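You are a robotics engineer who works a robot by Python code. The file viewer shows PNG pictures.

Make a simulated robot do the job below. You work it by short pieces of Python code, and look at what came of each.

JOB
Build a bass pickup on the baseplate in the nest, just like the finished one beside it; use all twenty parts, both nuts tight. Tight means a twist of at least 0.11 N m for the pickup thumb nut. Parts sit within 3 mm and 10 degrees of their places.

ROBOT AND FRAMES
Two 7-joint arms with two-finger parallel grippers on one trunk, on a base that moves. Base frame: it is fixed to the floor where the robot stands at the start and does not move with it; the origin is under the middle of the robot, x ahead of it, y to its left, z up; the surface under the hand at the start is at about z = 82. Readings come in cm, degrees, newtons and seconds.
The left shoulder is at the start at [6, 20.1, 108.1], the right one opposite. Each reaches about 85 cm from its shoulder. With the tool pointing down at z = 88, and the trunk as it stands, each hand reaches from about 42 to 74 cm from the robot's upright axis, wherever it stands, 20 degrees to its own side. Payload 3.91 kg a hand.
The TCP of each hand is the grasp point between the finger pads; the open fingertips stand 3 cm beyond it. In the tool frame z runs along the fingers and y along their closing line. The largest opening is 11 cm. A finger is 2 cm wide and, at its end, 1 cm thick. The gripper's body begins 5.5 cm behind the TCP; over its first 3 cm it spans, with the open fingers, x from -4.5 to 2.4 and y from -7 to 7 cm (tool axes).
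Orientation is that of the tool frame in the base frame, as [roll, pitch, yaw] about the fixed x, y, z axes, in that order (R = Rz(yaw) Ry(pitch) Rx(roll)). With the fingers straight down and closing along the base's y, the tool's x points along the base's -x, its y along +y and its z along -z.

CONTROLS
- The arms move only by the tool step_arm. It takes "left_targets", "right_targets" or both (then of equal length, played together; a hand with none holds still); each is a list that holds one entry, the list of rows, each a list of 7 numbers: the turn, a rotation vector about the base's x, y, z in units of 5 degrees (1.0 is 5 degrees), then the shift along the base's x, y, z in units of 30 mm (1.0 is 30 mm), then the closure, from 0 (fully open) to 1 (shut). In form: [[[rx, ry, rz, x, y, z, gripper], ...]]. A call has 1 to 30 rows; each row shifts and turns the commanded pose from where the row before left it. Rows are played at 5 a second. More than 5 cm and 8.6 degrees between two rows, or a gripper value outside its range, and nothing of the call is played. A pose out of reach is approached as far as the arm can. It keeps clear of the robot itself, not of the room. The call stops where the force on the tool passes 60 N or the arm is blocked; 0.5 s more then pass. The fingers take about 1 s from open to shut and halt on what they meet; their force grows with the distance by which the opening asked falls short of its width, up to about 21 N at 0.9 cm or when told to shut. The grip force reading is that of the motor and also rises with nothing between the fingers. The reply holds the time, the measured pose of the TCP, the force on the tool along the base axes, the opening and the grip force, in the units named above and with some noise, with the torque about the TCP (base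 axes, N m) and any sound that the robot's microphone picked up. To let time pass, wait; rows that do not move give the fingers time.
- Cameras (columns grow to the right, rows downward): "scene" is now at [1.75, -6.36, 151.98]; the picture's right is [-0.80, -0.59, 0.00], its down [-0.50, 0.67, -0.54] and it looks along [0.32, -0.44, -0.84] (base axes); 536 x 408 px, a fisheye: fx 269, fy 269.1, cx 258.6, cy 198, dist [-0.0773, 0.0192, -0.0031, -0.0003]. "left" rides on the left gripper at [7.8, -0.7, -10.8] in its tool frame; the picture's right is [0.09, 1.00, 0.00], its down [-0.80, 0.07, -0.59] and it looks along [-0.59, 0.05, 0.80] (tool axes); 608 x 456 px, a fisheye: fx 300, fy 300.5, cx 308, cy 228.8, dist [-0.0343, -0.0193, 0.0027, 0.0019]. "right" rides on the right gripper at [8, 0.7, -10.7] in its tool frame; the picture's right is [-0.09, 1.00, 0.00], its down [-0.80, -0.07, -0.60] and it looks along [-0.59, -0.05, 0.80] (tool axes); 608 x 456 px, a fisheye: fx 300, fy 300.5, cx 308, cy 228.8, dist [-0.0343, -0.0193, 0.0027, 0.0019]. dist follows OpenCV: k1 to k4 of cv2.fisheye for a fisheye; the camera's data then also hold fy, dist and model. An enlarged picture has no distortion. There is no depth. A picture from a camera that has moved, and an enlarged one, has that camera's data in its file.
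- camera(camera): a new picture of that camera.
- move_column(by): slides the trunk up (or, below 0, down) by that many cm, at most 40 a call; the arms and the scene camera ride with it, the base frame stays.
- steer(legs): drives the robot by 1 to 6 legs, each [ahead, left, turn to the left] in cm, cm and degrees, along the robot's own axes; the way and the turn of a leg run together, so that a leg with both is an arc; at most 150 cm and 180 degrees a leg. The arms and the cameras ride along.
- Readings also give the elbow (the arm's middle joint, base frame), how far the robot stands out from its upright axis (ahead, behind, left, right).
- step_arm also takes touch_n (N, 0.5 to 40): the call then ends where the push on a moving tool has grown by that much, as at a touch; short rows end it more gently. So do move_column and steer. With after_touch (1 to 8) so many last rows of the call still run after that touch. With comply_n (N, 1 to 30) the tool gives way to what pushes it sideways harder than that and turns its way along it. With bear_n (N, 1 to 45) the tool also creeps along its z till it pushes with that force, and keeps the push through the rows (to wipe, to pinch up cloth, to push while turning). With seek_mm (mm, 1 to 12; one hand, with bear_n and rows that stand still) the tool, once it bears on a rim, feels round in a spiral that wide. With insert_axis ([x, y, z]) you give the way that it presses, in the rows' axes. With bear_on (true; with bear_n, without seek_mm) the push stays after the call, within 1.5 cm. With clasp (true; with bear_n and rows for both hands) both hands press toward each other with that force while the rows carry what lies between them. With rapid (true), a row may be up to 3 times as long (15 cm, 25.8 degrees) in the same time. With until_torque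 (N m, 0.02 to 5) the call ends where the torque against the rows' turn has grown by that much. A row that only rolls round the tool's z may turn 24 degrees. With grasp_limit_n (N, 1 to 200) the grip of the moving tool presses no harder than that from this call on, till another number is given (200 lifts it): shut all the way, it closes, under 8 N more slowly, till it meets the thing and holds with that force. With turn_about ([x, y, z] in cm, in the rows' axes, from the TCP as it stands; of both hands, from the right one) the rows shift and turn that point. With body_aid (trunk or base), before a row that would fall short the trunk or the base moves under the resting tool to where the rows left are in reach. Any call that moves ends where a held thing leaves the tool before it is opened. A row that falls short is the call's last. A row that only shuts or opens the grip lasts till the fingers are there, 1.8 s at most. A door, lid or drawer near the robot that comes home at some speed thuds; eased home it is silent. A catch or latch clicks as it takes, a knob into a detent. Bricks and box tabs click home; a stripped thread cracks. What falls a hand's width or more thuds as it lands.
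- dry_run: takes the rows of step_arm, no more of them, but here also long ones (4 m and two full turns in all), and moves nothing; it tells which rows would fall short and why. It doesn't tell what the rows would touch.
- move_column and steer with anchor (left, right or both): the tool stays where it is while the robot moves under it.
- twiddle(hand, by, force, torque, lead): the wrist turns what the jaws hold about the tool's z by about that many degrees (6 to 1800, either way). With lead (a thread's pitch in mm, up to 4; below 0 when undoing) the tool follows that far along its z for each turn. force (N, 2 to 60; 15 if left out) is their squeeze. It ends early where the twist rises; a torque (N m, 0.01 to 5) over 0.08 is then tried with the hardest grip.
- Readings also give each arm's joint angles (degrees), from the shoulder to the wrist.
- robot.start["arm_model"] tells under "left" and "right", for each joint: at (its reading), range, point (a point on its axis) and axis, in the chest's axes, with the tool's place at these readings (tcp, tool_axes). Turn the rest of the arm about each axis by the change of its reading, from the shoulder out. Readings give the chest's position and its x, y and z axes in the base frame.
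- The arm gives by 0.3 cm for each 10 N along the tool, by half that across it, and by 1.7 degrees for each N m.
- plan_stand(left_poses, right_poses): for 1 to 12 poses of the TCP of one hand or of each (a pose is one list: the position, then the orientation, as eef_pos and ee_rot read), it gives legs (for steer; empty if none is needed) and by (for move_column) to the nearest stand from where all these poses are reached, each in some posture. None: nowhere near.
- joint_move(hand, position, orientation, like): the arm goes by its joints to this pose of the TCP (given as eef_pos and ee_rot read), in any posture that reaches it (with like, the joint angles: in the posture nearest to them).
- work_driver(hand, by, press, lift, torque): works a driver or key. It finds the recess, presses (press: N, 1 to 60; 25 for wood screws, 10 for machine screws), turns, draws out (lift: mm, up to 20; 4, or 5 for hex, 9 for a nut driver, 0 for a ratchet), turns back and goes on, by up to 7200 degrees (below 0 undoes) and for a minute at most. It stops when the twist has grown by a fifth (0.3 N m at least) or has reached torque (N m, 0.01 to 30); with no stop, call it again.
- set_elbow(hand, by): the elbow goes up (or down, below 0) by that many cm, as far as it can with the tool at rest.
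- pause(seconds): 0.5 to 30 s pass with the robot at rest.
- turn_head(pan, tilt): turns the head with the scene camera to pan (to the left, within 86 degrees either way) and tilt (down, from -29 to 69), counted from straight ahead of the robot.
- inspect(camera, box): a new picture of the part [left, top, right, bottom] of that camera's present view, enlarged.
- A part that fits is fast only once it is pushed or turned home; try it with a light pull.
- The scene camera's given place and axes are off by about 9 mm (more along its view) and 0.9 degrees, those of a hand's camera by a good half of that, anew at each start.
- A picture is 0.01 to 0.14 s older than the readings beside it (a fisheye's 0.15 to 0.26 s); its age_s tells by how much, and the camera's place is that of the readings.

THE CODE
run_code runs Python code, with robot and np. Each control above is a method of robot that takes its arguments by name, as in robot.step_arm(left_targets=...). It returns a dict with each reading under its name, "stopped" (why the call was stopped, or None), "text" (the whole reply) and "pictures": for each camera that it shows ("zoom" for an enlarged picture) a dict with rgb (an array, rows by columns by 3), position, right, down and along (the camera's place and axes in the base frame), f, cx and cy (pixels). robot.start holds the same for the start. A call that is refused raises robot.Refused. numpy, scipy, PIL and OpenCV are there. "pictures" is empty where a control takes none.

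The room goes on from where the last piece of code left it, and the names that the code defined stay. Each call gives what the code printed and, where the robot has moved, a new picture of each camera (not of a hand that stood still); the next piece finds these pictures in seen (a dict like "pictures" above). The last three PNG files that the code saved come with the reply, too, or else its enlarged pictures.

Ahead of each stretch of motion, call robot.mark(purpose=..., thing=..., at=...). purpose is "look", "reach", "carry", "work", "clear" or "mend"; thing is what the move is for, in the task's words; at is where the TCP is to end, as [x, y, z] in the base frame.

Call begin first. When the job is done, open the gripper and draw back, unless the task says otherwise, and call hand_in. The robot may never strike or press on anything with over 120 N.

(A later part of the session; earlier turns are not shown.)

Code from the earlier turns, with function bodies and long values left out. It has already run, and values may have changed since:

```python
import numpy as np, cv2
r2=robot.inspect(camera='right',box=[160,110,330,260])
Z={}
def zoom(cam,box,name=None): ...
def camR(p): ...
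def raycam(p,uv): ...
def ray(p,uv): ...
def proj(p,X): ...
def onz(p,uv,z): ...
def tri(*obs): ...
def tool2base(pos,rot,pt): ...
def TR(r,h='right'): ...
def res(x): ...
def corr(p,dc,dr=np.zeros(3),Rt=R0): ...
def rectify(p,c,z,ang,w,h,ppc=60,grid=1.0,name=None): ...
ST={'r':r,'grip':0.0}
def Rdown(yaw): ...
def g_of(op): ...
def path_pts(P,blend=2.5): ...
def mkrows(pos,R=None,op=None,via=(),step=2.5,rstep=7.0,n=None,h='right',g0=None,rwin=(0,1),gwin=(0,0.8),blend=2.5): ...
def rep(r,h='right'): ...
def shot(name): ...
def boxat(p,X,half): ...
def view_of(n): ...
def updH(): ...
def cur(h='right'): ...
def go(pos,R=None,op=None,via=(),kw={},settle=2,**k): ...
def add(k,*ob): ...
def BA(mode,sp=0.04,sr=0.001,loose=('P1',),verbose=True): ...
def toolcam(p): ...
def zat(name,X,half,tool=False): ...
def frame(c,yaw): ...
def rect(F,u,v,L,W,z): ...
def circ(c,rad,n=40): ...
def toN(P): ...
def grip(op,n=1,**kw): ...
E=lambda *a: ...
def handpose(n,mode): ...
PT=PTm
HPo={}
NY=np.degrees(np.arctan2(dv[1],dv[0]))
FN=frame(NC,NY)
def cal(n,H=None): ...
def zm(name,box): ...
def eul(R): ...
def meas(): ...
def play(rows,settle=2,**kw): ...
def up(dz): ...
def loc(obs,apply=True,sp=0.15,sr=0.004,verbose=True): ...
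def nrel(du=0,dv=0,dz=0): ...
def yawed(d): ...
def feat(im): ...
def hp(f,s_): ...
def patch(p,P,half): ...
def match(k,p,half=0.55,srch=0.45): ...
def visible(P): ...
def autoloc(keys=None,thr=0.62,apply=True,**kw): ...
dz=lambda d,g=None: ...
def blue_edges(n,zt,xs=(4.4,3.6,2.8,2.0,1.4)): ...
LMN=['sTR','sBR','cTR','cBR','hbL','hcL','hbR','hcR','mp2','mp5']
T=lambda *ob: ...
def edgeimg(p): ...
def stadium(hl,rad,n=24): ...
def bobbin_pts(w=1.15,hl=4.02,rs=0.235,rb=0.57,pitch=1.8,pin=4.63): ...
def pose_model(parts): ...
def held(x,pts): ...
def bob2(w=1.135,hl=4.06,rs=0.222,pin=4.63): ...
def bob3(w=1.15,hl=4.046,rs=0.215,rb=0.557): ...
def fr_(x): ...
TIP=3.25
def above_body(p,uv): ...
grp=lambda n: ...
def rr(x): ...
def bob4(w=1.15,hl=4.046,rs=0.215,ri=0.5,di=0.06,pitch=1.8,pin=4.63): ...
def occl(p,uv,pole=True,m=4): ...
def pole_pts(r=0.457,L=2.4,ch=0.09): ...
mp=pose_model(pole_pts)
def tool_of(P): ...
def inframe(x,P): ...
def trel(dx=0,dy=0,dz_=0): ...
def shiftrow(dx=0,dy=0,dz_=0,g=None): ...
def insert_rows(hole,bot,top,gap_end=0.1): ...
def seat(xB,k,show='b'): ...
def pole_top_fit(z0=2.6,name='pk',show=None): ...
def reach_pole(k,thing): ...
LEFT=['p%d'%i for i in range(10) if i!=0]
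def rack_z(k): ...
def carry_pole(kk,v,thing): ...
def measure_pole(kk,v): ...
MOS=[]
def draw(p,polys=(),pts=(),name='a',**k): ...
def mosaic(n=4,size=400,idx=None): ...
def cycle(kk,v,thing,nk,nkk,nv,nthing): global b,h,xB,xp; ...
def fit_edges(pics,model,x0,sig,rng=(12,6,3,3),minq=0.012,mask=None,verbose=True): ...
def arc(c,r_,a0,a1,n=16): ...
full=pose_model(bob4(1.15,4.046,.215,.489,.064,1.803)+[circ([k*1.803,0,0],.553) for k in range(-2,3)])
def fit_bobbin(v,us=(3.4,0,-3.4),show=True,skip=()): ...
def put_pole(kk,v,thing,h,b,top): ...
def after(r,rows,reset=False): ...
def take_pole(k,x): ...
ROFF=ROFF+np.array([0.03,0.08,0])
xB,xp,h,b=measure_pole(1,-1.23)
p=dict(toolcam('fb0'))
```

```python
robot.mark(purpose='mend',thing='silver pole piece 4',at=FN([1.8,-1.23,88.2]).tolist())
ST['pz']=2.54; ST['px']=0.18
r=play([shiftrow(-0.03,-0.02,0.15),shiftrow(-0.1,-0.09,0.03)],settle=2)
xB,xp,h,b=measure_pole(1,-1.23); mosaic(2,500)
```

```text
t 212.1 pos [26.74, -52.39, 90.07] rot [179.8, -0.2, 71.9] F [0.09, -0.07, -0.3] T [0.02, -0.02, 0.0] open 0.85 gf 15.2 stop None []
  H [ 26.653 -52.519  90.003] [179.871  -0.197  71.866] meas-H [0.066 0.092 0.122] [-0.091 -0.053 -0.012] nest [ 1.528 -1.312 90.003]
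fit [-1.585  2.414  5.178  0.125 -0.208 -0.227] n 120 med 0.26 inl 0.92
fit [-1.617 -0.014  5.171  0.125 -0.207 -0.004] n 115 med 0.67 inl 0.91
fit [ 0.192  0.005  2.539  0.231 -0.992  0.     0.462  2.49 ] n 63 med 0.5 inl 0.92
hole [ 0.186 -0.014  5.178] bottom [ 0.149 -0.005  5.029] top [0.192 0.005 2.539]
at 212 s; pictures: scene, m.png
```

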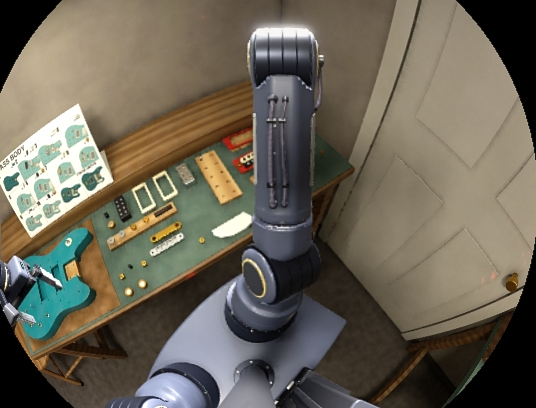

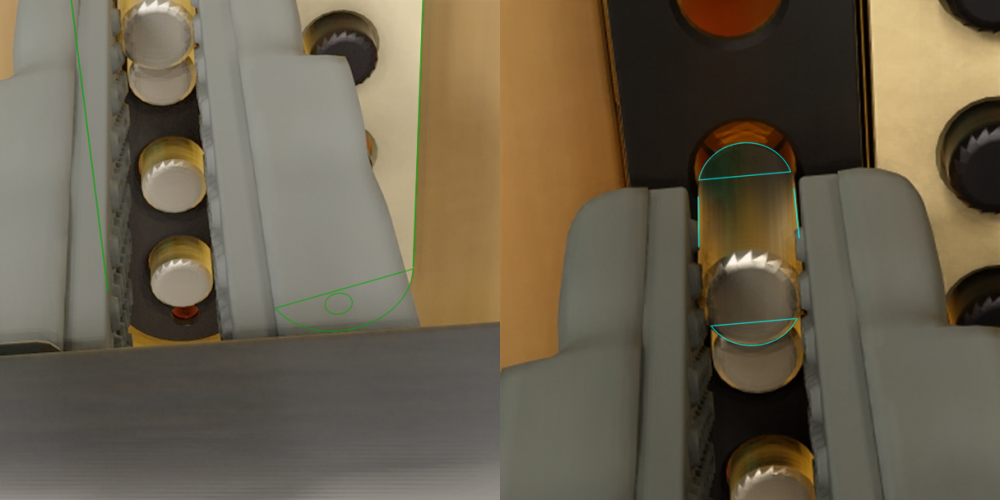

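```python
robot.mark(purpose='carry',thing='silver pole piece 4',at=FN([1.8,-1.23,88.2]).tolist())
def take_pole(k,x):
    ST['pz']=2.62; ST['px']=x[0]-(ST['pz']-2.6)*0.55; LEFT.remove(k)
    grip(0,settle=1,grasp_limit_n=10)
cycle(1,-1.23,'silver pole piece 4','p9',2,-1.3,'silver pole piece 5')
```

```text
t 214.8 pos [26.73, -52.38, 88.25] rot [179.7, -0.3, 71.9] F [0.49, -0.16, 0.05] T [-0.01, 0.01, 0.0] open 0.85 gf 15.3 stop None []
  H [ 26.642 -52.504  88.175] [179.871  -0.197  71.866] meas-H [0.079 0.08  0.094] [-0.049 -0.094 -0.044] nest [ 1.539 -1.327 88.175]
t 215.7 pos [26.69, -52.42, 88.26] rot [179.8, -0.3, 71.9] F [-0.04, 0.24, -0.15] T [-0.01, 0.0, 0.0] open 1.31 gf 0.0 stop None []
  H [ 26.642 -52.504  88.175] [179.871  -0.197  71.866] meas-H [0.042 0.043 0.104] [-0.018 -0.01  -0.044] nest [ 1.539 -1.327 88.175]
fit [-1.518  2.443  3.327  0.124 -0.208 -0.249] n 98 med 0.3 inl 0.96
fit [-1.605  0.021  3.321  0.124 -0.209 -0.308] n 105 med 0.62 inl 0.92
stands out [ 0.578 -0.005]
t 219.8 pos [53.32, -42.62, 87.31] rot [180.0, 0.1, 71.7] F [0.22, 0.0, -0.13] T [0.01, -0.01, 0.01] open 1.96 gf 0.2 stop None []
  H [ 53.225 -42.904  87.21 ] [-180.       0.      71.785] meas-H [0.107 0.238 0.02 ] [-0.137 -0.017 -0.053] nest [18.967 20.923 87.21 ]
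fit [-0.126 -0.041] n 39 med 1.5 inl 0.46
t 221.6 pos [53.29, -42.64, 87.35] rot [-179.6, 0.0, 71.8] F [-0.23, -0.07, 0.08] T [-0.05, 0.01, -0.01] open 0.82 gf 14.4 stop None []
  H [ 53.225 -42.904  87.21 ] [-180.       0.      71.785] meas-H [0.153 0.233 0.095] [-0.03   0.332 -0.013] nest [18.967 20.923 87.21 ]
t 225.8 pos [27.38, -50.32, 90.71] rot [-179.6, 0.0, 71.8] F [-0.08, -0.27, -0.58] T [0.01, 0.02, 0.02] open 0.82 gf 14.8 stop None []
  H [ 27.312 -50.555  90.45 ] [-180.       0.      71.785] meas-H [0.073 0.142 0.178] [ 0.046  0.295 -0.012] nest [ 3.6  -1.3  90.45]
fit [-3.615  2.435  5.61  -0.004 -0.011 -0.286] n 101 med 0.27 inl 0.96
fit [-3.71   0.011  5.61  -0.004 -0.012 -0.38 ] n 61 med 0.46 inl 0.97
fit [-0.089 -0.023  2.62  -0.047 -0.036  0.     0.461  2.49 ] n 63 med 0.37 inl 0.9
hole [-0.104 -0.013  5.611] bottom [-0.091 -0.021  5.11 ] top [-0.089 -0.023  2.62 ]
at 226 s; pictures: scene, right, m.png
```

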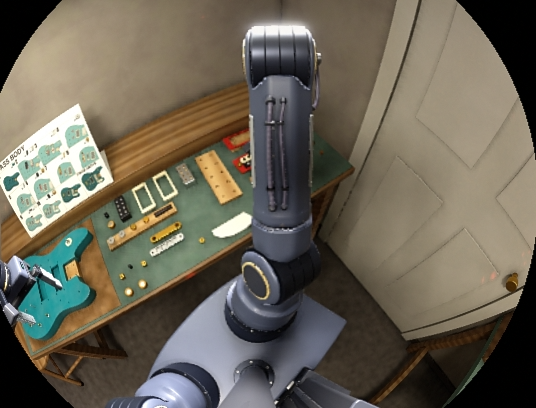

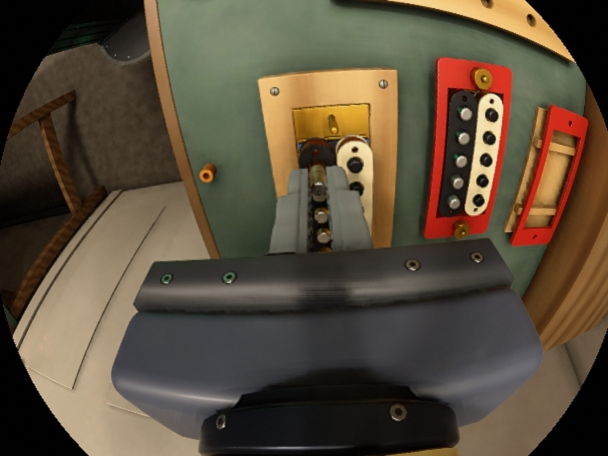

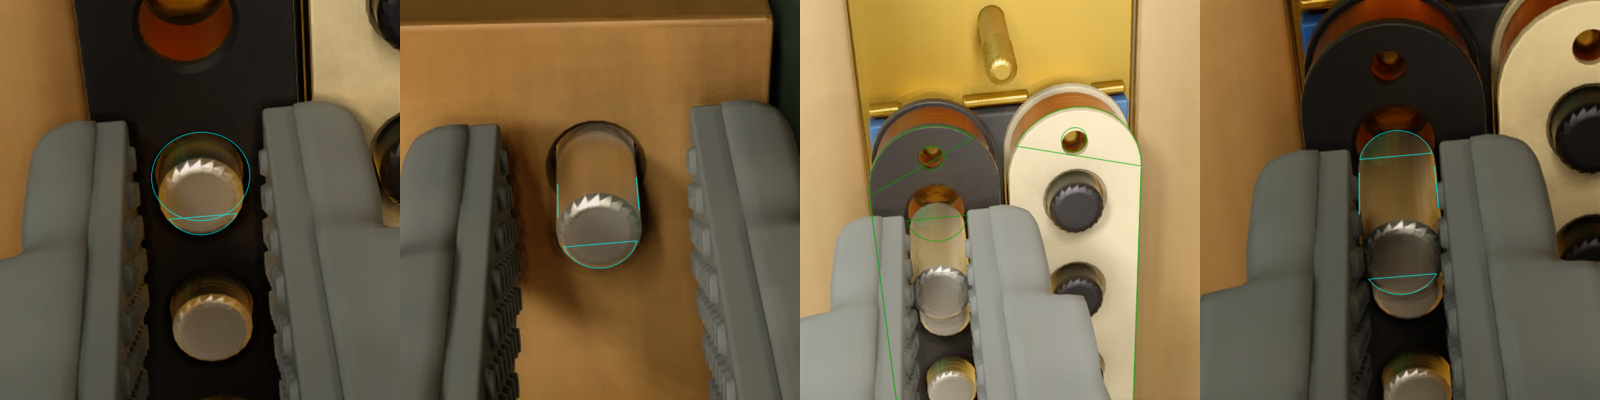

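```python
cycle(2,-1.23,'silver pole piece 5',None,0,0,'')
autoloc(LMN,apply=False)
zat('s1',PT['slN']-[0,0,.6],28); zat('s2',FN([6.3,0,84.6]),28)
draw(cal('s1'),[circ(PT['slN'],.55),circ(PT['slN'],.29),circ(PT['slN']-[0,0,1.3],.55)]);draw(cal('s2'),[circ(FN([6.3,0,85.6]),.25),circ(FN([6.3,0,82.93]),.25)]); mosaic(2,608)
```

```text
t 228.3 pos [27.26, -50.35, 88.26] rot [-179.6, 0.0, 71.8] F [0.28, -0.11, -0.24] T [0.03, -0.02, -0.01] open 0.82 gf 14.9 stop None []
  H [ 27.315 -50.57   88.189] [-180.       0.      71.785] meas-H [-0.005  0.235  0.071] [ 0.004  0.321 -0.01 ] nest [ 3.586 -1.292 88.189]
t 229.5 pos [27.29, -50.32, 88.28] rot [-179.5, 0.0, 71.8] F [0.05, -0.1, 0.05] T [-0.01, 0.0, -0.01] open 1.34 gf 0.1 stop None []
  H [ 27.315 -50.57   88.189] [-180.       0.      71.785] meas-H [0.025 0.264 0.09 ] [ 0.039  0.398 -0.009] nest [ 3.586 -1.292 88.189]
fit [-3.605  2.451  3.31  -0.006 -0.011 -0.278] n 73 med 0.37 inl 0.95
fit [-3.683  0.045  3.31  -0.006 -0.011 -0.216] n 21 med 0.54 inl 1.0
stands out [ 0.483 -0.037]
sTR:0.72 sBR:0.62 cTR:0.85 cBR:0.75 hbR:0.87 hcR:0.86 mp2:0.73 mp5:0.77
loc d [0.073 0.14  0.102] [ 0.046 -0.156 -0.11 ] res [ 1.2  1.5 -1.2 -0.3  0.8 -2.3  0.4 -0.8  0.1 -0.9 -1.   1.8 -0.4  0.7] -> nest [ 3.742 -1.266 88.291] [179.866  -0.092  71.675]
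at 230 s; pictures: scene, right, m.png
```

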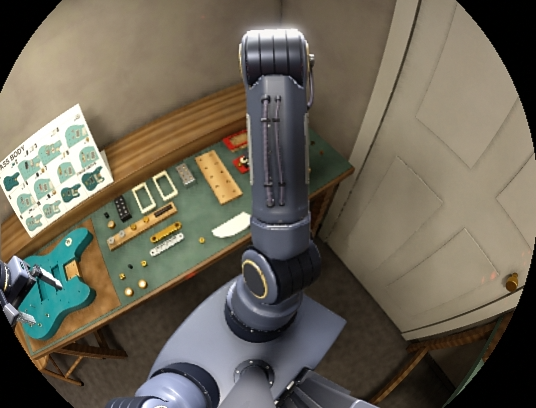

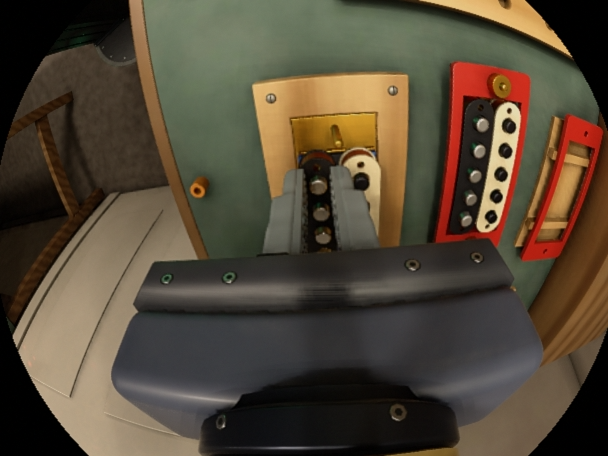

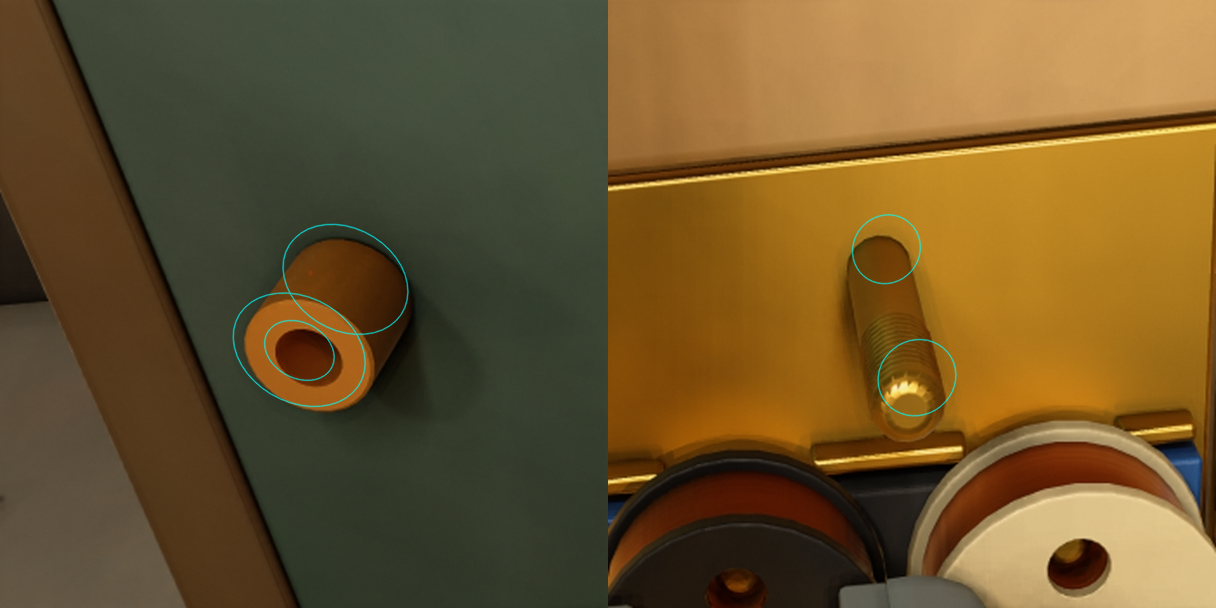

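```python
uh=FN([1,0,0])-FN([0,0,0]); vh=FN([0,1,0])-FN([0,0,0])
ST['H']=(ST['H'][0]+[0.07,0.13,0.1],ST['H'][1])
P=PT['slN']+0.4*uh; SZ=82.85-0.7+TIP
robot.mark(purpose='reach',thing='first sleeve',at=[P[0],P[1],SZ])
r=go([P[0],P[1],SZ],NY,op=2.4,via=[up(2.2),[P[0],P[1],89.3]],step=1.8,gwin=(0.25,0.7),blend=1.3)
H=autoloc(['sTR','sBR','cTR','cBR','hbR','hcR','mp5','sBL'],apply=False)
zat('sv',[-0.4,0,3],30,tool=True)
def sleeve_pts(ro=.54,ri=.26,L=1.2): return [arc([0,0,0],ro,0,355,40),arc([0,0,0],ri,0,355,30),arc([0,0,L],ro,-70,70,20)]
ms=pose_model(sleeve_pts)
q=H[1].inv().apply(PT['slN']-H[0]); print('by marks',q)
xs=fit_edges([toolcam('sv')],ms,[q[0],q[1],q[2],0,0,0,.54,.26,1.2],[.2,.2,.01,.2,.2,.01,.03,.03,.15],rng=(16,8,4,2))
draw(toolcam('sv'),ms(xs)); mosaic(1,608)
```

```text
t 232.0 pos [19.27, -48.11, 85.44] rot [-179.5, 0.0, 71.9] F [0.21, -0.17, -0.04] T [0.0, 0.02, 0.0] open 2.38 gf 0.1 stop None []
  H [ 19.288 -48.196  85.4  ] [-180.       0.      71.785] meas-H [-0.01   0.113  0.071] [0.084 0.359 0.043] nest [ 3.332 -9.659 85.4  ]
sTR:0.76 sBR:0.47 cTR:0.86 cBR:0.81 hbR:0.62 mp5:0.63
loc d [ 0.028 -0.066 -0.069] [0.042 0.011 0.073] res [ 0.4  1.  -0.6 -0.4  0.3 -2.1 -0.7  0.6  0.7  0.7] -> nest [ 3.278 -9.612 85.331] [-179.976   -0.036   71.859]
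by marks [-0.347 -0.047  2.481]
fit [-0.31   0.019  2.481 -0.057 -0.006 -0.     0.548  0.279  1.136] n 90 med 0.45 inl 1.0
at 232 s; pictures: scene, right, m.png
```

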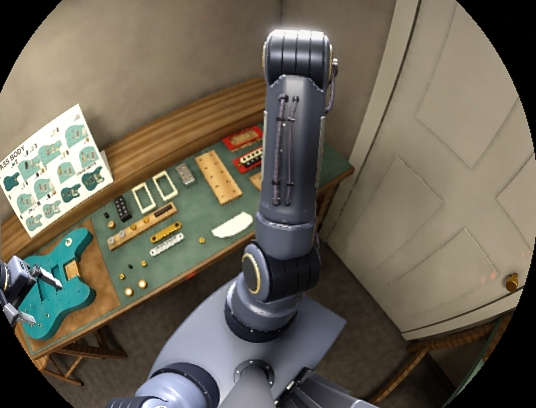

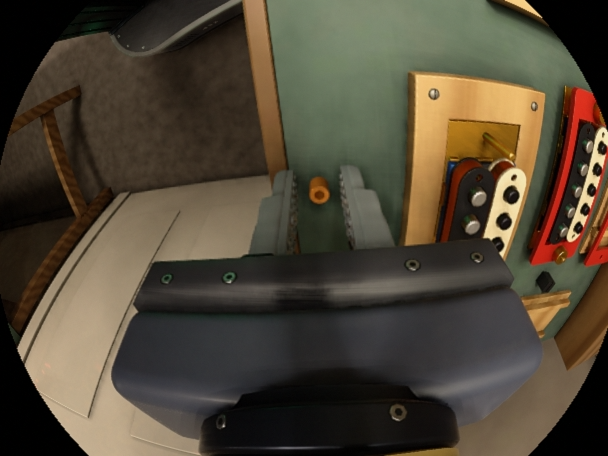

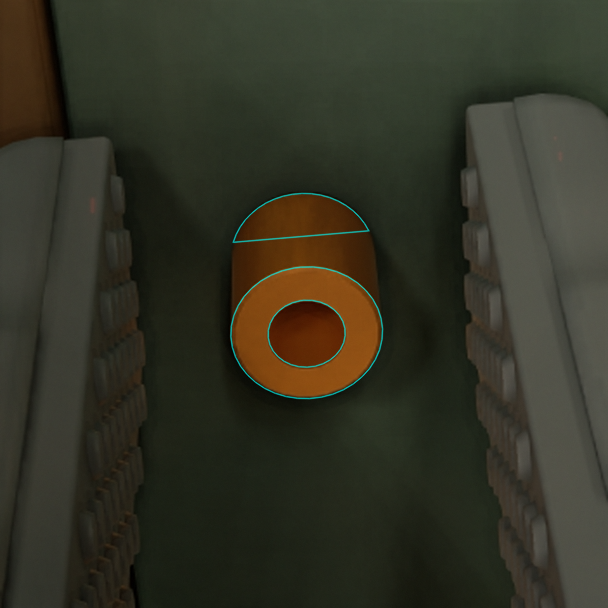

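```python
r=grip(0,settle=1,grasp_limit_n=10)
robot.mark(purpose='carry',thing='first sleeve',at=FN([6.6,0,86.7]).tolist())
r=go(FN([6.62,0,89.95]),NY,via=[up(5.0),FN([6.5,-0.6,91.0])],step=1.8,blend=1.3)
H=autoloc(['sTR','sBR','cTR','cBR','hbR','hcR','mp2','mp5'],apply=False)
zat('sv',[-0.3,0,3.5],25,tool=True)
xs=fit_edges([toolcam('sv')],ms,[-0.31,0,2.49,0,0,0,.548,.279,1.14],[.2,.2,.01,2,2,.01,.003,.01,.005],rng=(10,6,3,2))
q=H[1].inv().apply(FN([6.33,0,85.8])-H[0]); print('stud by marks',q)
draw(toolcam('sv'),ms(xs)+[circ(q,.14),circ(q+[0,0,2.87],.235)]); zat('sw',q+[0,0,1],45,tool=True); draw(toolcam('sw')); mosaic(2,608)
```

```text
t 234.1 pos [19.22, -48.11, 85.42] rot [180.0, 0.0, 71.6] F [-0.12, -0.07, -0.04] T [0.0, -0.01, -0.01] open 1.01 gf 11.1 stop None []
  H [ 19.288 -48.196  85.4  ] [-180.       0.      71.785] meas-H [-0.049  0.017 -0.028] [ 0.011 -0.029 -0.161] nest [ 3.332 -9.659 85.4  ]
t 236.8 pos [29.66, -48.05, 89.92] rot [180.0, 0.0, 71.6] F [0.58, -0.09, -0.11] T [0.03, -0.01, 0.01] open 1.01 gf 10.9 stop None []
  H [ 29.491 -48.092  89.95 ] [-180.       0.      71.785] meas-H [ 0.102 -0.063 -0.042] [-0.054  0.022 -0.174] nest [ 6.62  0.   89.95]
sTR:0.68 sBR:0.59 cTR:0.84 cBR:0.69 hbR:0.78 hcR:0.81 mp2:0.73 mp5:0.71
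loc d [ 0.078  0.003 -0.008] [ 0.051  0.017 -0.327] res [ 0.7  1.6 -1.6 -0.3  4.3 -2.3  0.3 -0.8  0.1 -1.2 -1.4  1.6 -0.7  1.2] -> nest [ 6.647  0.073 89.942] [-179.968   -0.043   71.458]
fit [-0.359 -0.004  2.49  -0.058  0.11   0.     0.548  0.28   1.14 ] n 90 med 0.47 inl 0.94
stud by marks [-0.321 -0.069  4.141]
at 237 s; pictures: scene, right, m.png
```

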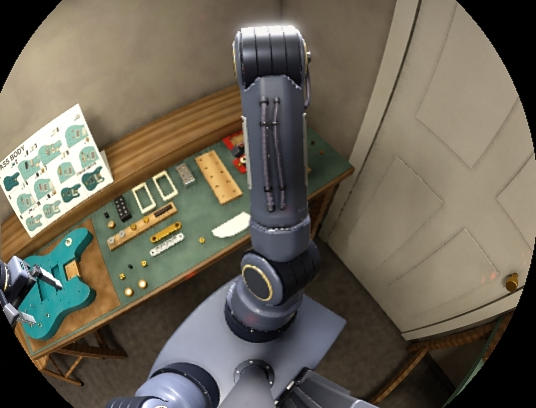

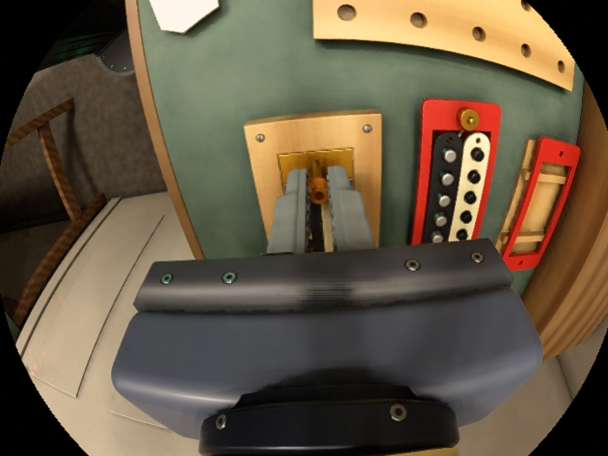

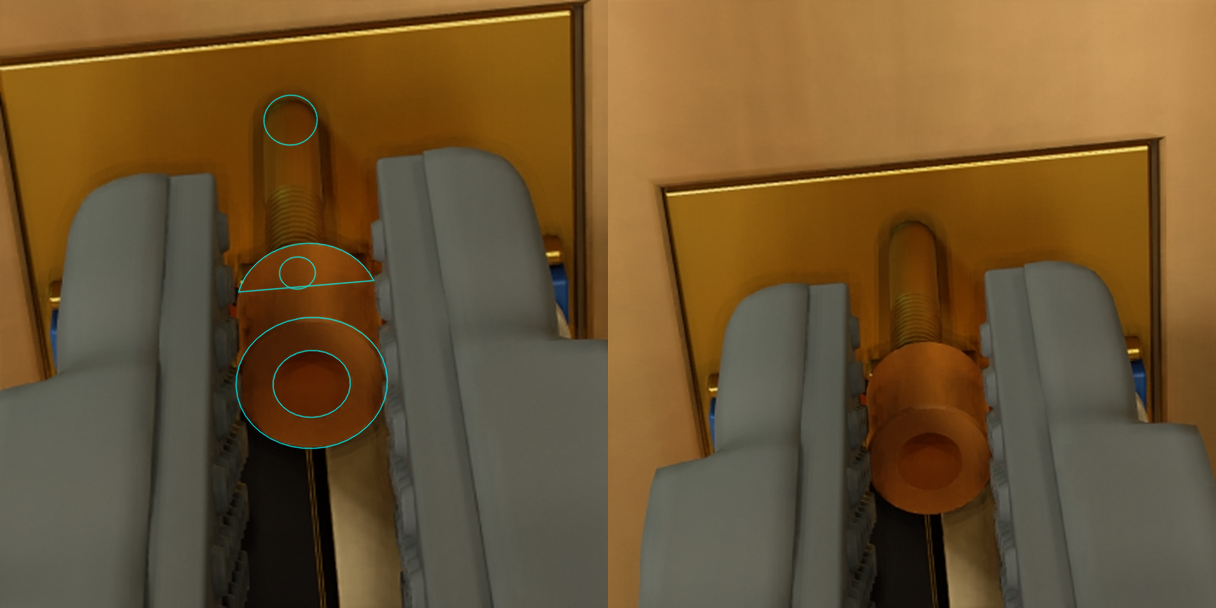

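```python
rows=[shiftrow(0.015,-0.035,-0.12),shiftrow(0.01,-0.02,-0.12)]+[dz(-d) for d in (0.12,0.15,0.2,0.3,0.45,0.55,0.55,0.4,0.25,0.1)]
r=play(rows,settle=3,touch_n=6)
zat('sv',[-0.3,0,3.0],35,tool=True); draw(toolcam('sv'),ms(xs)); mosaic(1,500)
```

```text
t 240.1 pos [29.45, -47.98, 86.77] rot [180.0, 0.0, 71.6] F [0.02, -0.08, 0.79] T [0.04, 0.03, 0.0] open 1.01 gf 10.6 stop None []
  H [ 29.446 -48.051  86.64 ] [-180.       0.      71.785] meas-H [-0.018  0.077  0.077] [-0.058 -0.01  -0.214] nest [ 6.645 -0.055 86.64 ]
at 240 s; pictures: scene, right, m.png
```

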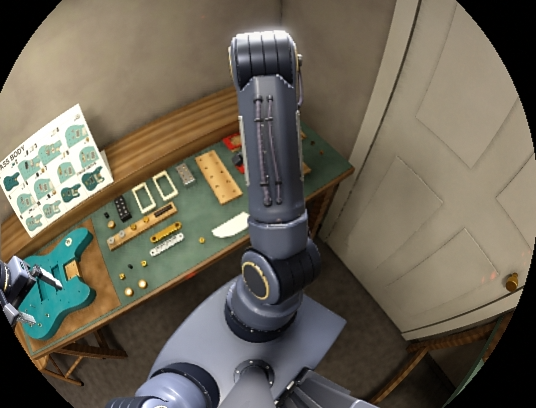

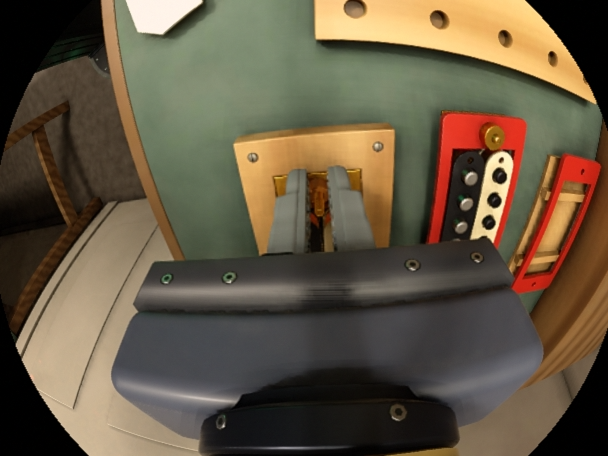

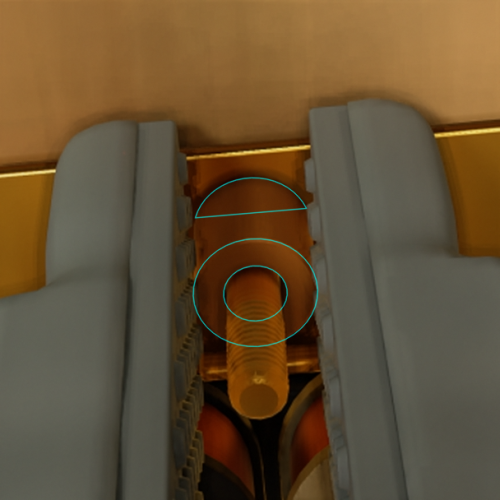

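```python
robot.mark(purpose='clear',thing='first sleeve',at=up(4).tolist())
r=grip(1.9,settle=0)
P=PT['slF']-0.35*uh
robot.mark(purpose='reach',thing='second sleeve',at=[P[0],P[1],SZ])
r=go([P[0],P[1],SZ],NY,op=2.4,via=[up(4.6),[P[0],P[1],90.0]],step=2.2,gwin=(0.25,0.7),blend=1.3)
H=autoloc(['sTL','sBL','cTL','cBL','nutF','mstL','hbL','hcL'],apply=False)
zat('sv',[0.35,0,3],30,tool=True)
q=H[1].inv().apply(PT['slF']-H[0]); print('by marks',q)
xs=fit_edges([toolcam('sv')],ms,[q[0],q[1],q[2],0,0,0,.548,.279,1.14],[.2,.2,.1,.2,.2,.01,.002,.002,.02],rng=(16,8,4,2))
draw(toolcam('sv'),ms(xs)); zat('n0',PT['nutF'],25); draw(cal('n0',H),[circ(PT['nutF'],.75),circ(PT['nutF'],.27),circ(PT['nutF']-[0,0,.8],.75)]); mosaic(2,500)
```

```text
t 240.8 pos [29.48, -47.97, 86.7] rot [-179.9, 0.0, 71.6] F [0.29, 0.11, 0.67] T [0.0, 0.02, 0.02] open 1.92 gf 0.1 stop None []
  H [ 29.446 -48.051  86.64 ] [-180.       0.      71.785] meas-H [-0.018  0.053  0.016] [-0.013  0.092 -0.136] nest [ 6.645 -0.055 86.64 ]
t 245.3 pos [21.1, -72.65, 85.4] rot [-179.9, -0.1, 71.6] F [-0.37, 0.29, -0.31] T [0.05, -0.05, 0.0] open 2.32 gf 0.0 stop None []
  H [ 21.259 -72.617  85.4  ] [-180.       0.      71.785] meas-H [-0.132 -0.08  -0.088] [ 0.112  0.086 -0.173] nest [-19.248  -0.153  85.4  ]
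nutF:0.63
too few marks
Traceback (most recent call last):
  File "code97", line 9, in <module>
    q=H[1].inv().apply(PT['slF']-H[0]); print('by marks',q)
      ~^^^
TypeError: 'NoneType' object is not subscriptable
at 245 s; pictures: scene, right, 826_zoom.png, 827_zoom.png
```

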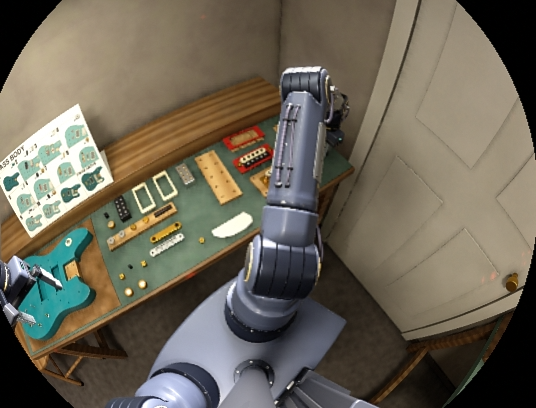

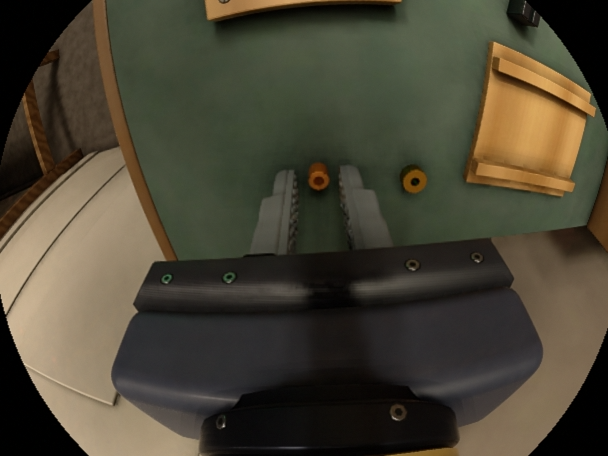

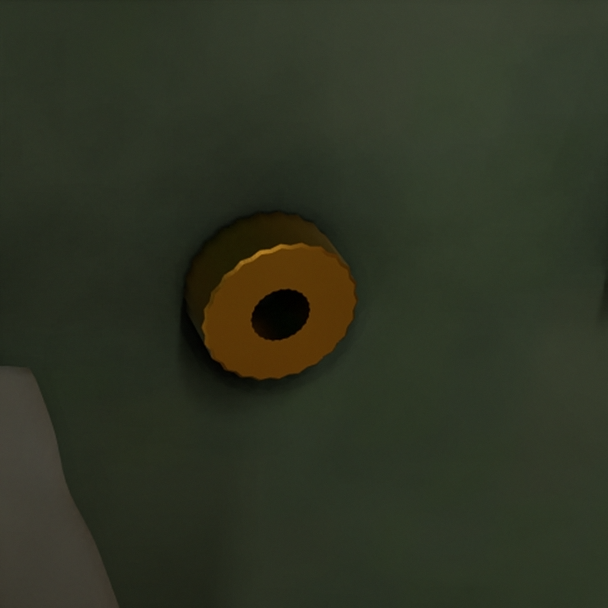

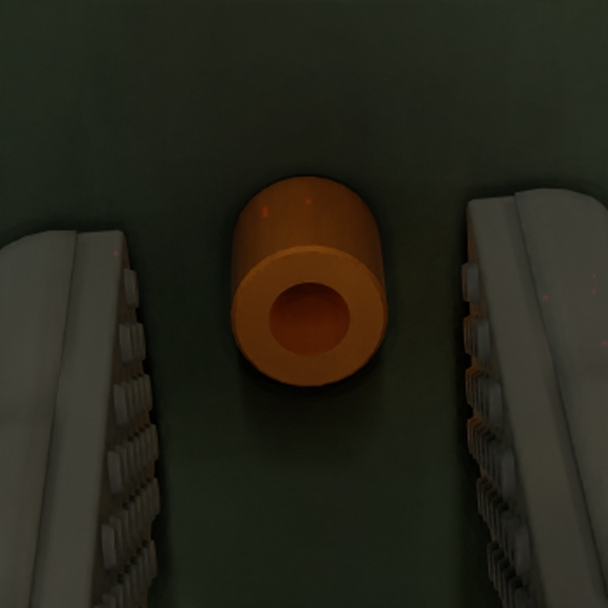

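```python
q=onz(toolcam('sv'),(310,318),2.5); print(q)
xs=fit_edges([toolcam('sv')],ms,[q[0],q[1],2.5,0,0,0,.548,.279,1.14],[.2,.2,.15,.2,.2,.01,.001,.002,.02],rng=(8,4,2))
MOS.clear(); draw(toolcam('sv'),ms(xs))
def nut_pts(ro=.75,ri=.27,L=.75,a0=-70,a1=70): return [arc([0,0,0],ro,0,355,48),arc([0,0,0],ri,0,355,30),arc([0,0,L],ro,a0,a1,20)]
zn=xs[2]+0.37; q=onz(toolcam('lm_nutF'),(280,314),zn); print('nut',q)
mn_=pose_model(lambda ro,ri,L: nut_pts(ro,ri,L,-100,20))
xn=fit_edges([toolcam('lm_nutF')],mn_,[*q,0,0,0,.72,.27,.78],[.2,.2,.001,.2,.2,.01,.1,.1,.2],rng=(8,4,2)); draw(toolcam('lm_nutF'),mn_(xn))
sz=xs[2]*0.5+0.5*2.47
r=grip(0,settle=1,grasp_limit_n=10)
robot.mark(purpose='carry',thing='second sleeve',at=FN([-6.7,0,86.7]).tolist())
r=go(FN([-6.33-xs[0],0,89.95]),NY,via=[up(5.0),FN([-7.3,0,91.0])],step=1.8,blend=1.3)
H=autoloc(['sTL','sBL','cTL','cBL','hbL','hcL','mp1','mp2','mstL'],apply=False)
zat('sv',[0.4,0,3.9],28,tool=True)
xs=fit_edges([toolcam('sv')],ms,[xs[0],0,sz,0,0,0,.548,.279,1.14],[.2,.2,.01,2,2,.01,.003,.01,.005],rng=(10,6,3,2))
q=H[1].inv().apply(FN([-6.33,0,85.8])-H[0]); print('stud by marks',q)
draw(toolcam('sv'),ms(xs)+[circ(q,.14),circ(q+[0,0,2.87],.235)]); mosaic(3,520)
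```

```text
[0.562 0.061 2.5  ]
fit [ 0.598  0.055  2.437 -0.027 -0.009 -0.     0.548  0.279  1.14 ] n 90 med 0.38 inl 1.0
nut [-0.033  5.557  2.807]
fit [-0.031  5.549  2.807  0.004  0.006 -0.     0.749  0.275  0.782] n 98 med 0.46 inl 0.98
t 247.1 pos [21.21, -72.62, 85.51] rot [179.9, 0.2, 71.6] F [0.0, -0.03, -0.04] T [0.0, -0.03, 0.01] open 1.03 gf 9.9 stop None []
  H [ 21.259 -72.617  85.4  ] [-180.       0.      71.785] meas-H [-0.037 -0.024  0.031] [-0.24  -0.033 -0.16 ] nest [-19.248  -0.153  85.4  ]
t 250.1 pos [25.3, -60.87, 90.07] rot [-179.8, 0.0, 71.6] F [0.23, 0.21, -0.44] T [-0.01, 0.0, 0.02] open 1.03 gf 9.6 stop None []
  H [ 25.256 -60.961  89.95 ] [-180.       0.      71.785] meas-H [0.038 0.084 0.066] [ 0.066  0.195 -0.205] nest [-6.928 -0.    89.95 ]
sTL:0.97 sBL:0.95 cTL:0.95 cBL:0.94 hbL:0.92 hcL:0.94 mp1:0.83 mp2:0.74 mstL:0.92
loc d [-0.077  0.001  0.036] [ 0.012 -0.01  -0.229] res [-0.3  1.  -2.  -1.1  0.5 -1.1  0.8  0.7  0.3  0.9 -0.2  0.6 -0.9  0.4 -0.1 -0.7  1.9 -0.8] -> nest [-6.951 -0.073 89.986] [179.994  -0.014  71.556]
fit [ 0.523 -0.001  2.453 -0.196 -0.24  -0.     0.547  0.281  1.14 ] n 90 med 0.56 inl 0.97
stud by marks [0.62  0.07  4.186]
at 250 s; pictures: scene, right, m.png
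```

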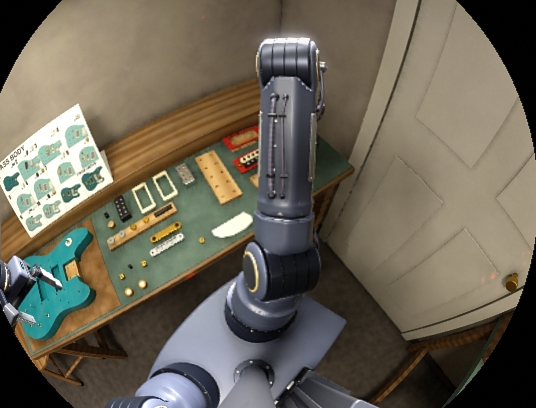

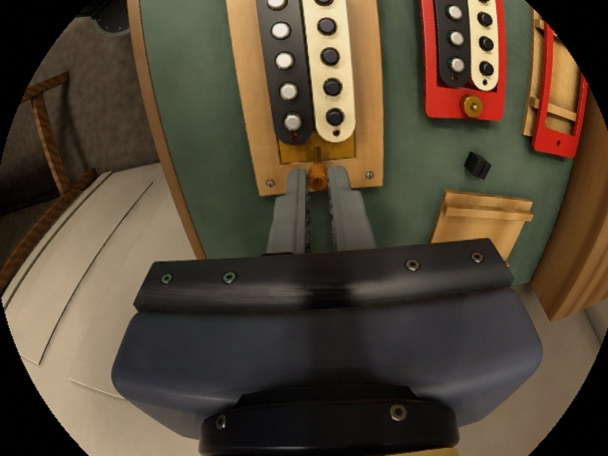

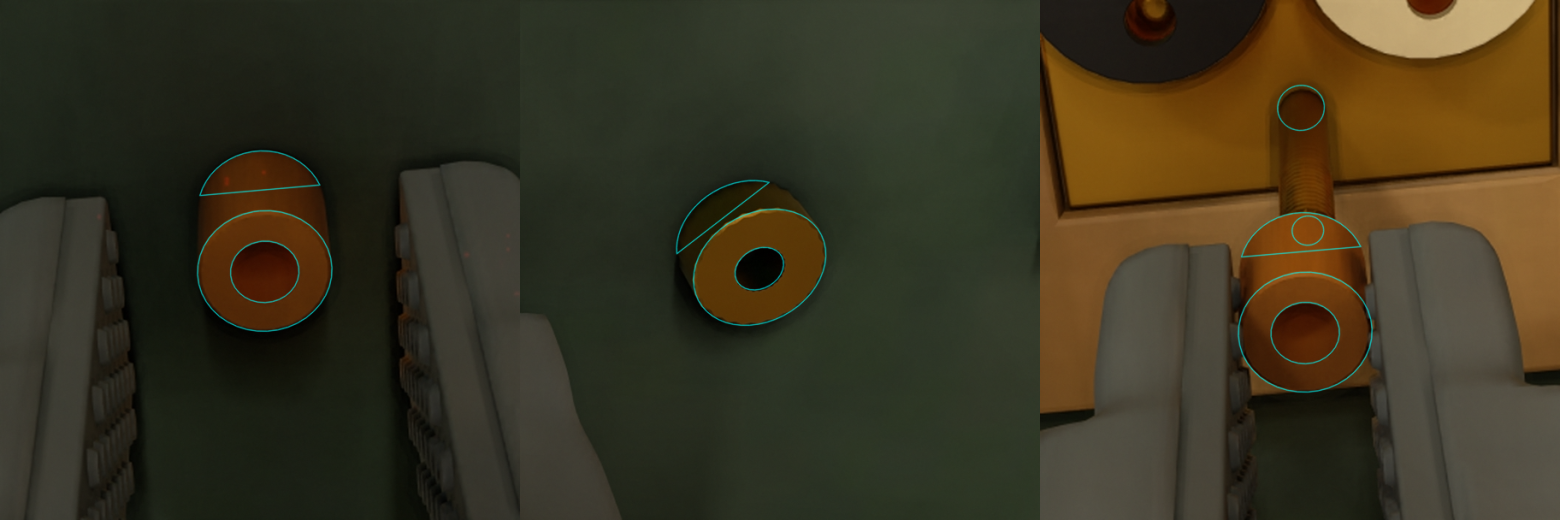

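```python
rows=[shiftrow(0.035,0.05,-0.15),shiftrow(0.02,0.025,-0.15)]+[dz(-d) for d in (0.12,0.15,0.2,0.3,0.45,0.55,0.55,0.4,0.25,0.11)]
r=play(rows,settle=3,touch_n=6)
zat('sv',[0.5,0,3.0],35,tool=True); draw(toolcam('sv'),ms(xs)); mosaic(1,500)
```

```text
t 253.3 pos [25.3, -60.87, 86.69] rot [-179.9, -0.1, 71.7] F [0.37, 1.36, 1.91] T [0.08, -0.05, 0.01] open 1.03 gf 10.1 stop None []
  H [ 25.344 -60.932  86.57 ] [-180.       0.      71.785] meas-H [0.023 0.015 0.058] [ 0.141  0.093 -0.108] nest [-6.873  0.075 86.57 ]
at 253 s; pictures: scene, right, m.png
```

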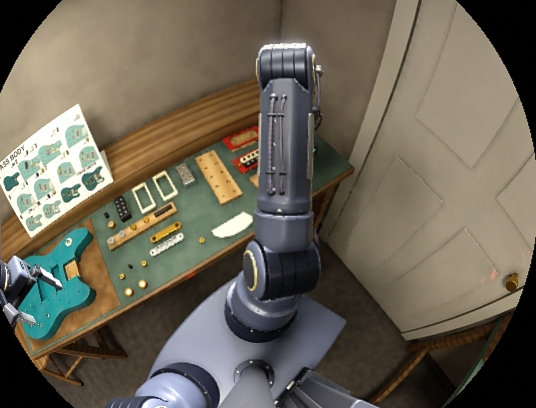

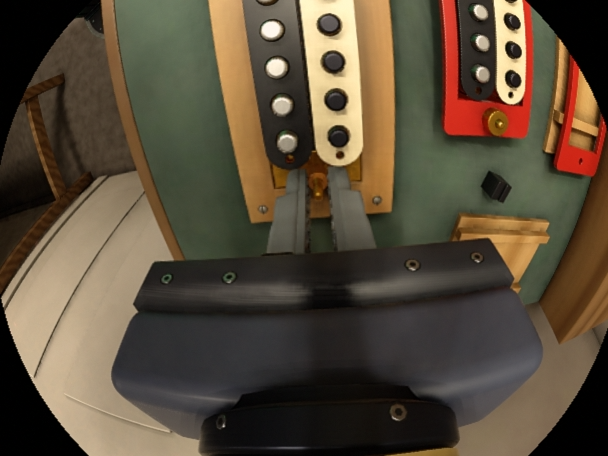

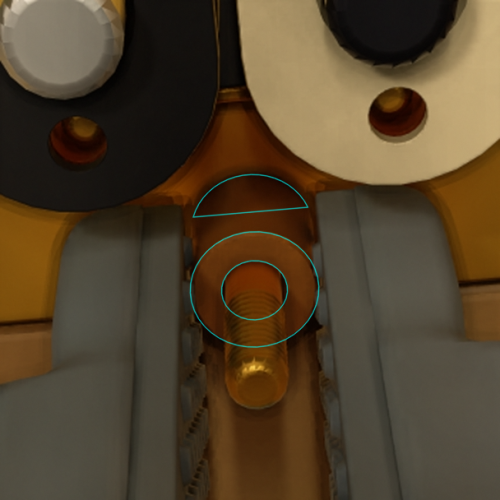

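```python
Z['r2']=r2['pictures']['zoom']; HPo['r2']=HPo['nest0']
hA=T(('P2ring',(378,224)),('r2',(399,476)),('h1d',(585,440)),('r1c',(169,581))); hB=T(('P2ring',(94,519)),('h1f',(366,591)))
print(hA,hB); zr=hA[0][2]
Q=onz(cal('P2ring'),[(378,224),(94,519)],zr); RC=Q.mean(0); RY=np.degrees(np.arctan2(*(Q[0]-Q[1])[[1,0]])); print(RC,RY,np.linalg.norm(Q[0]-Q[1]))
def inF(P,c,yaw):
    a=np.radians(yaw); M=np.array([[np.cos(a),np.sin(a),0],[np.sin(a),-np.cos(a),0],[0,0,1]]); return (np.array(P)-[c[0],c[1],0])@M.T
print('window',inF(onz(cal('P2ring'),[(302,216),(391,293),(151,523),(71,474)],zr),RC,RY))
print('outer',inF(onz(cal('P2ring'),[(400,300),(250,452),(150,385),(280,215),(405,183),(75,537)],zr),RC,RY))
print('shelf foot',inF(onz(cal('P2ring'),[(605,84),(462,228),(110,605)],81.62),RC,RY))
print('shelf top',[inF(onz(cal('P2ring'),[(606,335),(285,606)],z),RC,RY) for z in (87,87.6,88.2)])
```

```text
(array([ 50.381, -54.443,  83.452]), array([0.024, 0.016, 0.019, 0.056])) (array([ 45.688, -66.245,  83.347]), array([0.008, 0.008]))
[ 48.013 -60.317  83.452] 67.77056175783585 12.686646610876663
window [[ 5.284 -2.419 83.452]
 [ 5.289  2.447 83.452]
 [-5.293  2.338 83.452]
 [-5.237 -2.422 83.452]]
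outer [[ 5.305  2.95  83.452]
 [-1.022  3.266 83.452]
 [-1.046 -2.444 83.452]
 [ 4.955 -3.081 83.452]
 [ 7.449 -0.351 83.452]
 [-7.417 -0.065 83.452]]
shelf foot [[ 12.719   3.996  81.62 ]
 [  8.254   4.163  81.62 ]
 [-10.058   5.882  81.62 ]]
shelf top [array([[ 6.86 ,  6.417, 87.   ],
       [-4.79 ,  7.174, 87.   ]]), array([[ 6.634,  5.693, 87.6  ],
       [-4.68 ,  6.428, 87.6  ]]), array([[ 6.409,  4.97 , 88.2  ],
       [-4.571,  5.683, 88.2  ]])]
at 253 s; pictures: none, as the robot has not moved
```

```python
def onx(p,uv,x):
    d=ray(p,uv); t=(x-p['position'][0])/d[:,0]; return p['position']+d*t[:,None]
Q=onx(toolcam('g1a'),[(376,239),(465,250),(497,350),(536,353),(556,440),(598,555)],1.0); print(np.c_[Q[:,1]-1.68/2,TIP-Q[:,2]])
Q=onx(toolcam('fingL'),[(445,121),(360,140),(290,250),(228,267),(165,390),(125,420),(30,550)],1.0); print(np.c_[-Q[:,1]-11.01/2,TIP-Q[:,2]])
print('shelf foot r1c',inF(onz(cal('r1c'),[(246,552),(420,290),(604,3)],81.62),RC,RY))
print('shelf top',inF(T(('rback',(104,198)),('full0',(88,234)))[0],RC,RY))
for z in (87.5,88,88.5,89): print(z,inF(onz(cal('r1c'),[(470,606),(606,482)],z),RC,RY)[:,:2].ravel(),inF(onz(cal('P2ring'),[(606,335),(285,606)],z),RC,RY)[:,:2].ravel(),inF(onz(cal('rback'),[(104,198),(435,245)],z),RC,RY)[:,:2].ravel())
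p=robot.inspect(camera='scene',box=[215,105,300,170])['pictures']['zoom']
```

```text
[[0.082 0.03 ]
 [1.032 0.509]
 [1.083 2.762]
 [1.442 2.882]
 [1.378 4.426]
 [1.427 6.102]]
[[0.054 0.041]
 [0.931 0.329]
 [0.94  2.61 ]
 [1.475 2.838]
 [1.282 4.826]
 [1.465 5.219]
 [1.519 6.789]]
shelf foot r1c [[ 6.355  4.634 81.62 ]
 [17.434  3.865 81.62 ]
 [24.288  3.221 81.62 ]]
shelf top [ -1.895 -16.206 105.802]
87.5 [ 8.619  5.957 13.513  5.749] [ 6.672  5.814 -4.699  6.553] [ -9.423 -34.501 -10.516 -29.673]
88 [ 9.129  4.967 13.839  4.767] [ 6.484  5.211 -4.608  5.932] [ -9.04  -33.881 -10.083 -29.276]
88.5 [ 9.638  3.977 14.164  3.784] [ 6.296  4.608 -4.517  5.31 ] [ -8.657 -33.261  -9.649 -28.879]
89 [10.148  2.987 14.49   2.802] [ 6.109  4.005 -4.426  4.689] [ -8.274 -32.641  -9.215 -28.481]
at 253 s; pictures: 848_zoom.png
```

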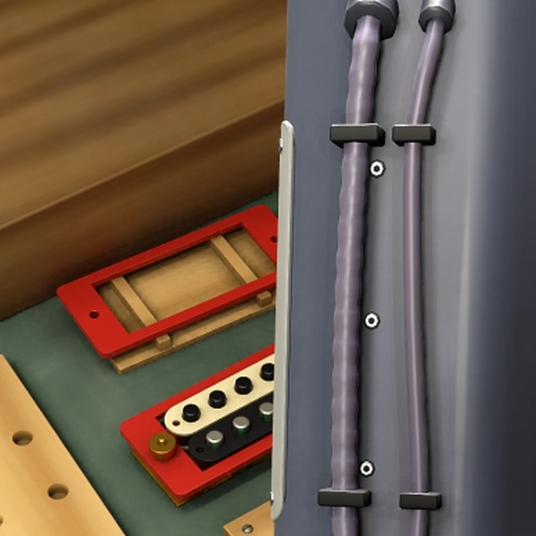

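```python
robot.mark(purpose='clear',thing='second sleeve',at=up(4).tolist())
r=grip(1.9,settle=0)
FR=frame(RC,RY)
P=FR([-1.7,-0.2,0])
robot.mark(purpose='reach',thing='red ring',at=[P[0],P[1],86.1])
r=go([P[0],P[1],92.0],RY,op=7.1,via=[up(4.8),[P[0]-4,P[1]+0.5,93.0]],step=2.2,rwin=(0.2,0.9),gwin=(0.3,0.8),blend=1.5)
zat('ra',FR([4.5,0,83.4]),70);zat('rb',FR([-4,0,83.4]),70);zat('rc',FR([0,4.5,86]),100)
MOS.clear()
def ring_pts(L=14.7,W=6.26,l=10.56,w=4.85,rh=.28,hu=6.33):
    t=np.linspace(-1,1,40); s_=np.linspace(-1,1,16)
    P=[]
    for sg in(1,-1):
        P+=[np.c_[t*(L/2-.6),0*t+sg*W/2,0*t],np.c_[0*s_+sg*L/2,s_*(W/2-.6),0*s_],np.c_[t*(l/2-.2),0*t+sg*w/2,0*t],np.c_[0*s_+sg*l/2,s_*(w/2-.2),0*s_],arc([sg*hu,0,0],rh,0,345,24)]
    return P
mr=pose_model(ring_pts)
for n in('ra','rb','rc'): draw(cal(n),mr([*RC,0,0,RY])+[(FR([[8,4.95-.68,81.62],[-8,4.95+.68,81.62]]),(255,255,0)),(FR([[8,4.95-.68,88.2],[-8,4.95+.68,88.2]]),(255,255,0))])
mosaic(3,540)
```

```text
t 254.4 pos [25.37, -60.91, 86.53] rot [179.9, 0.2, 71.6] F [0.44, 0.61, 0.6] T [0.01, 0.02, 0.01] open 1.92 gf 0.1 stop None []
  H [ 25.344 -60.932  86.57 ] [-180.       0.      71.785] meas-H [-0.067  0.04   0.052] [-0.225 -0.06  -0.156] nest [-6.873  0.075 86.57 ]
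t 258.1 pos [47.12, -61.67, 92.03] rot [-179.9, 0.2, 67.5] F [-0.03, -0.06, -0.05] T [-0.01, 0.01, 0.01] open 7.11 gf 0.2 stop None []
  H [ 47.184 -61.815  92.   ] [-180.       0.      67.771] meas-H [-0.074  0.069  0.055] [-0.165  0.139 -0.237] nest [-0.884 21.096 92.   ]
at 258 s; pictures: scene, right, m.png
```

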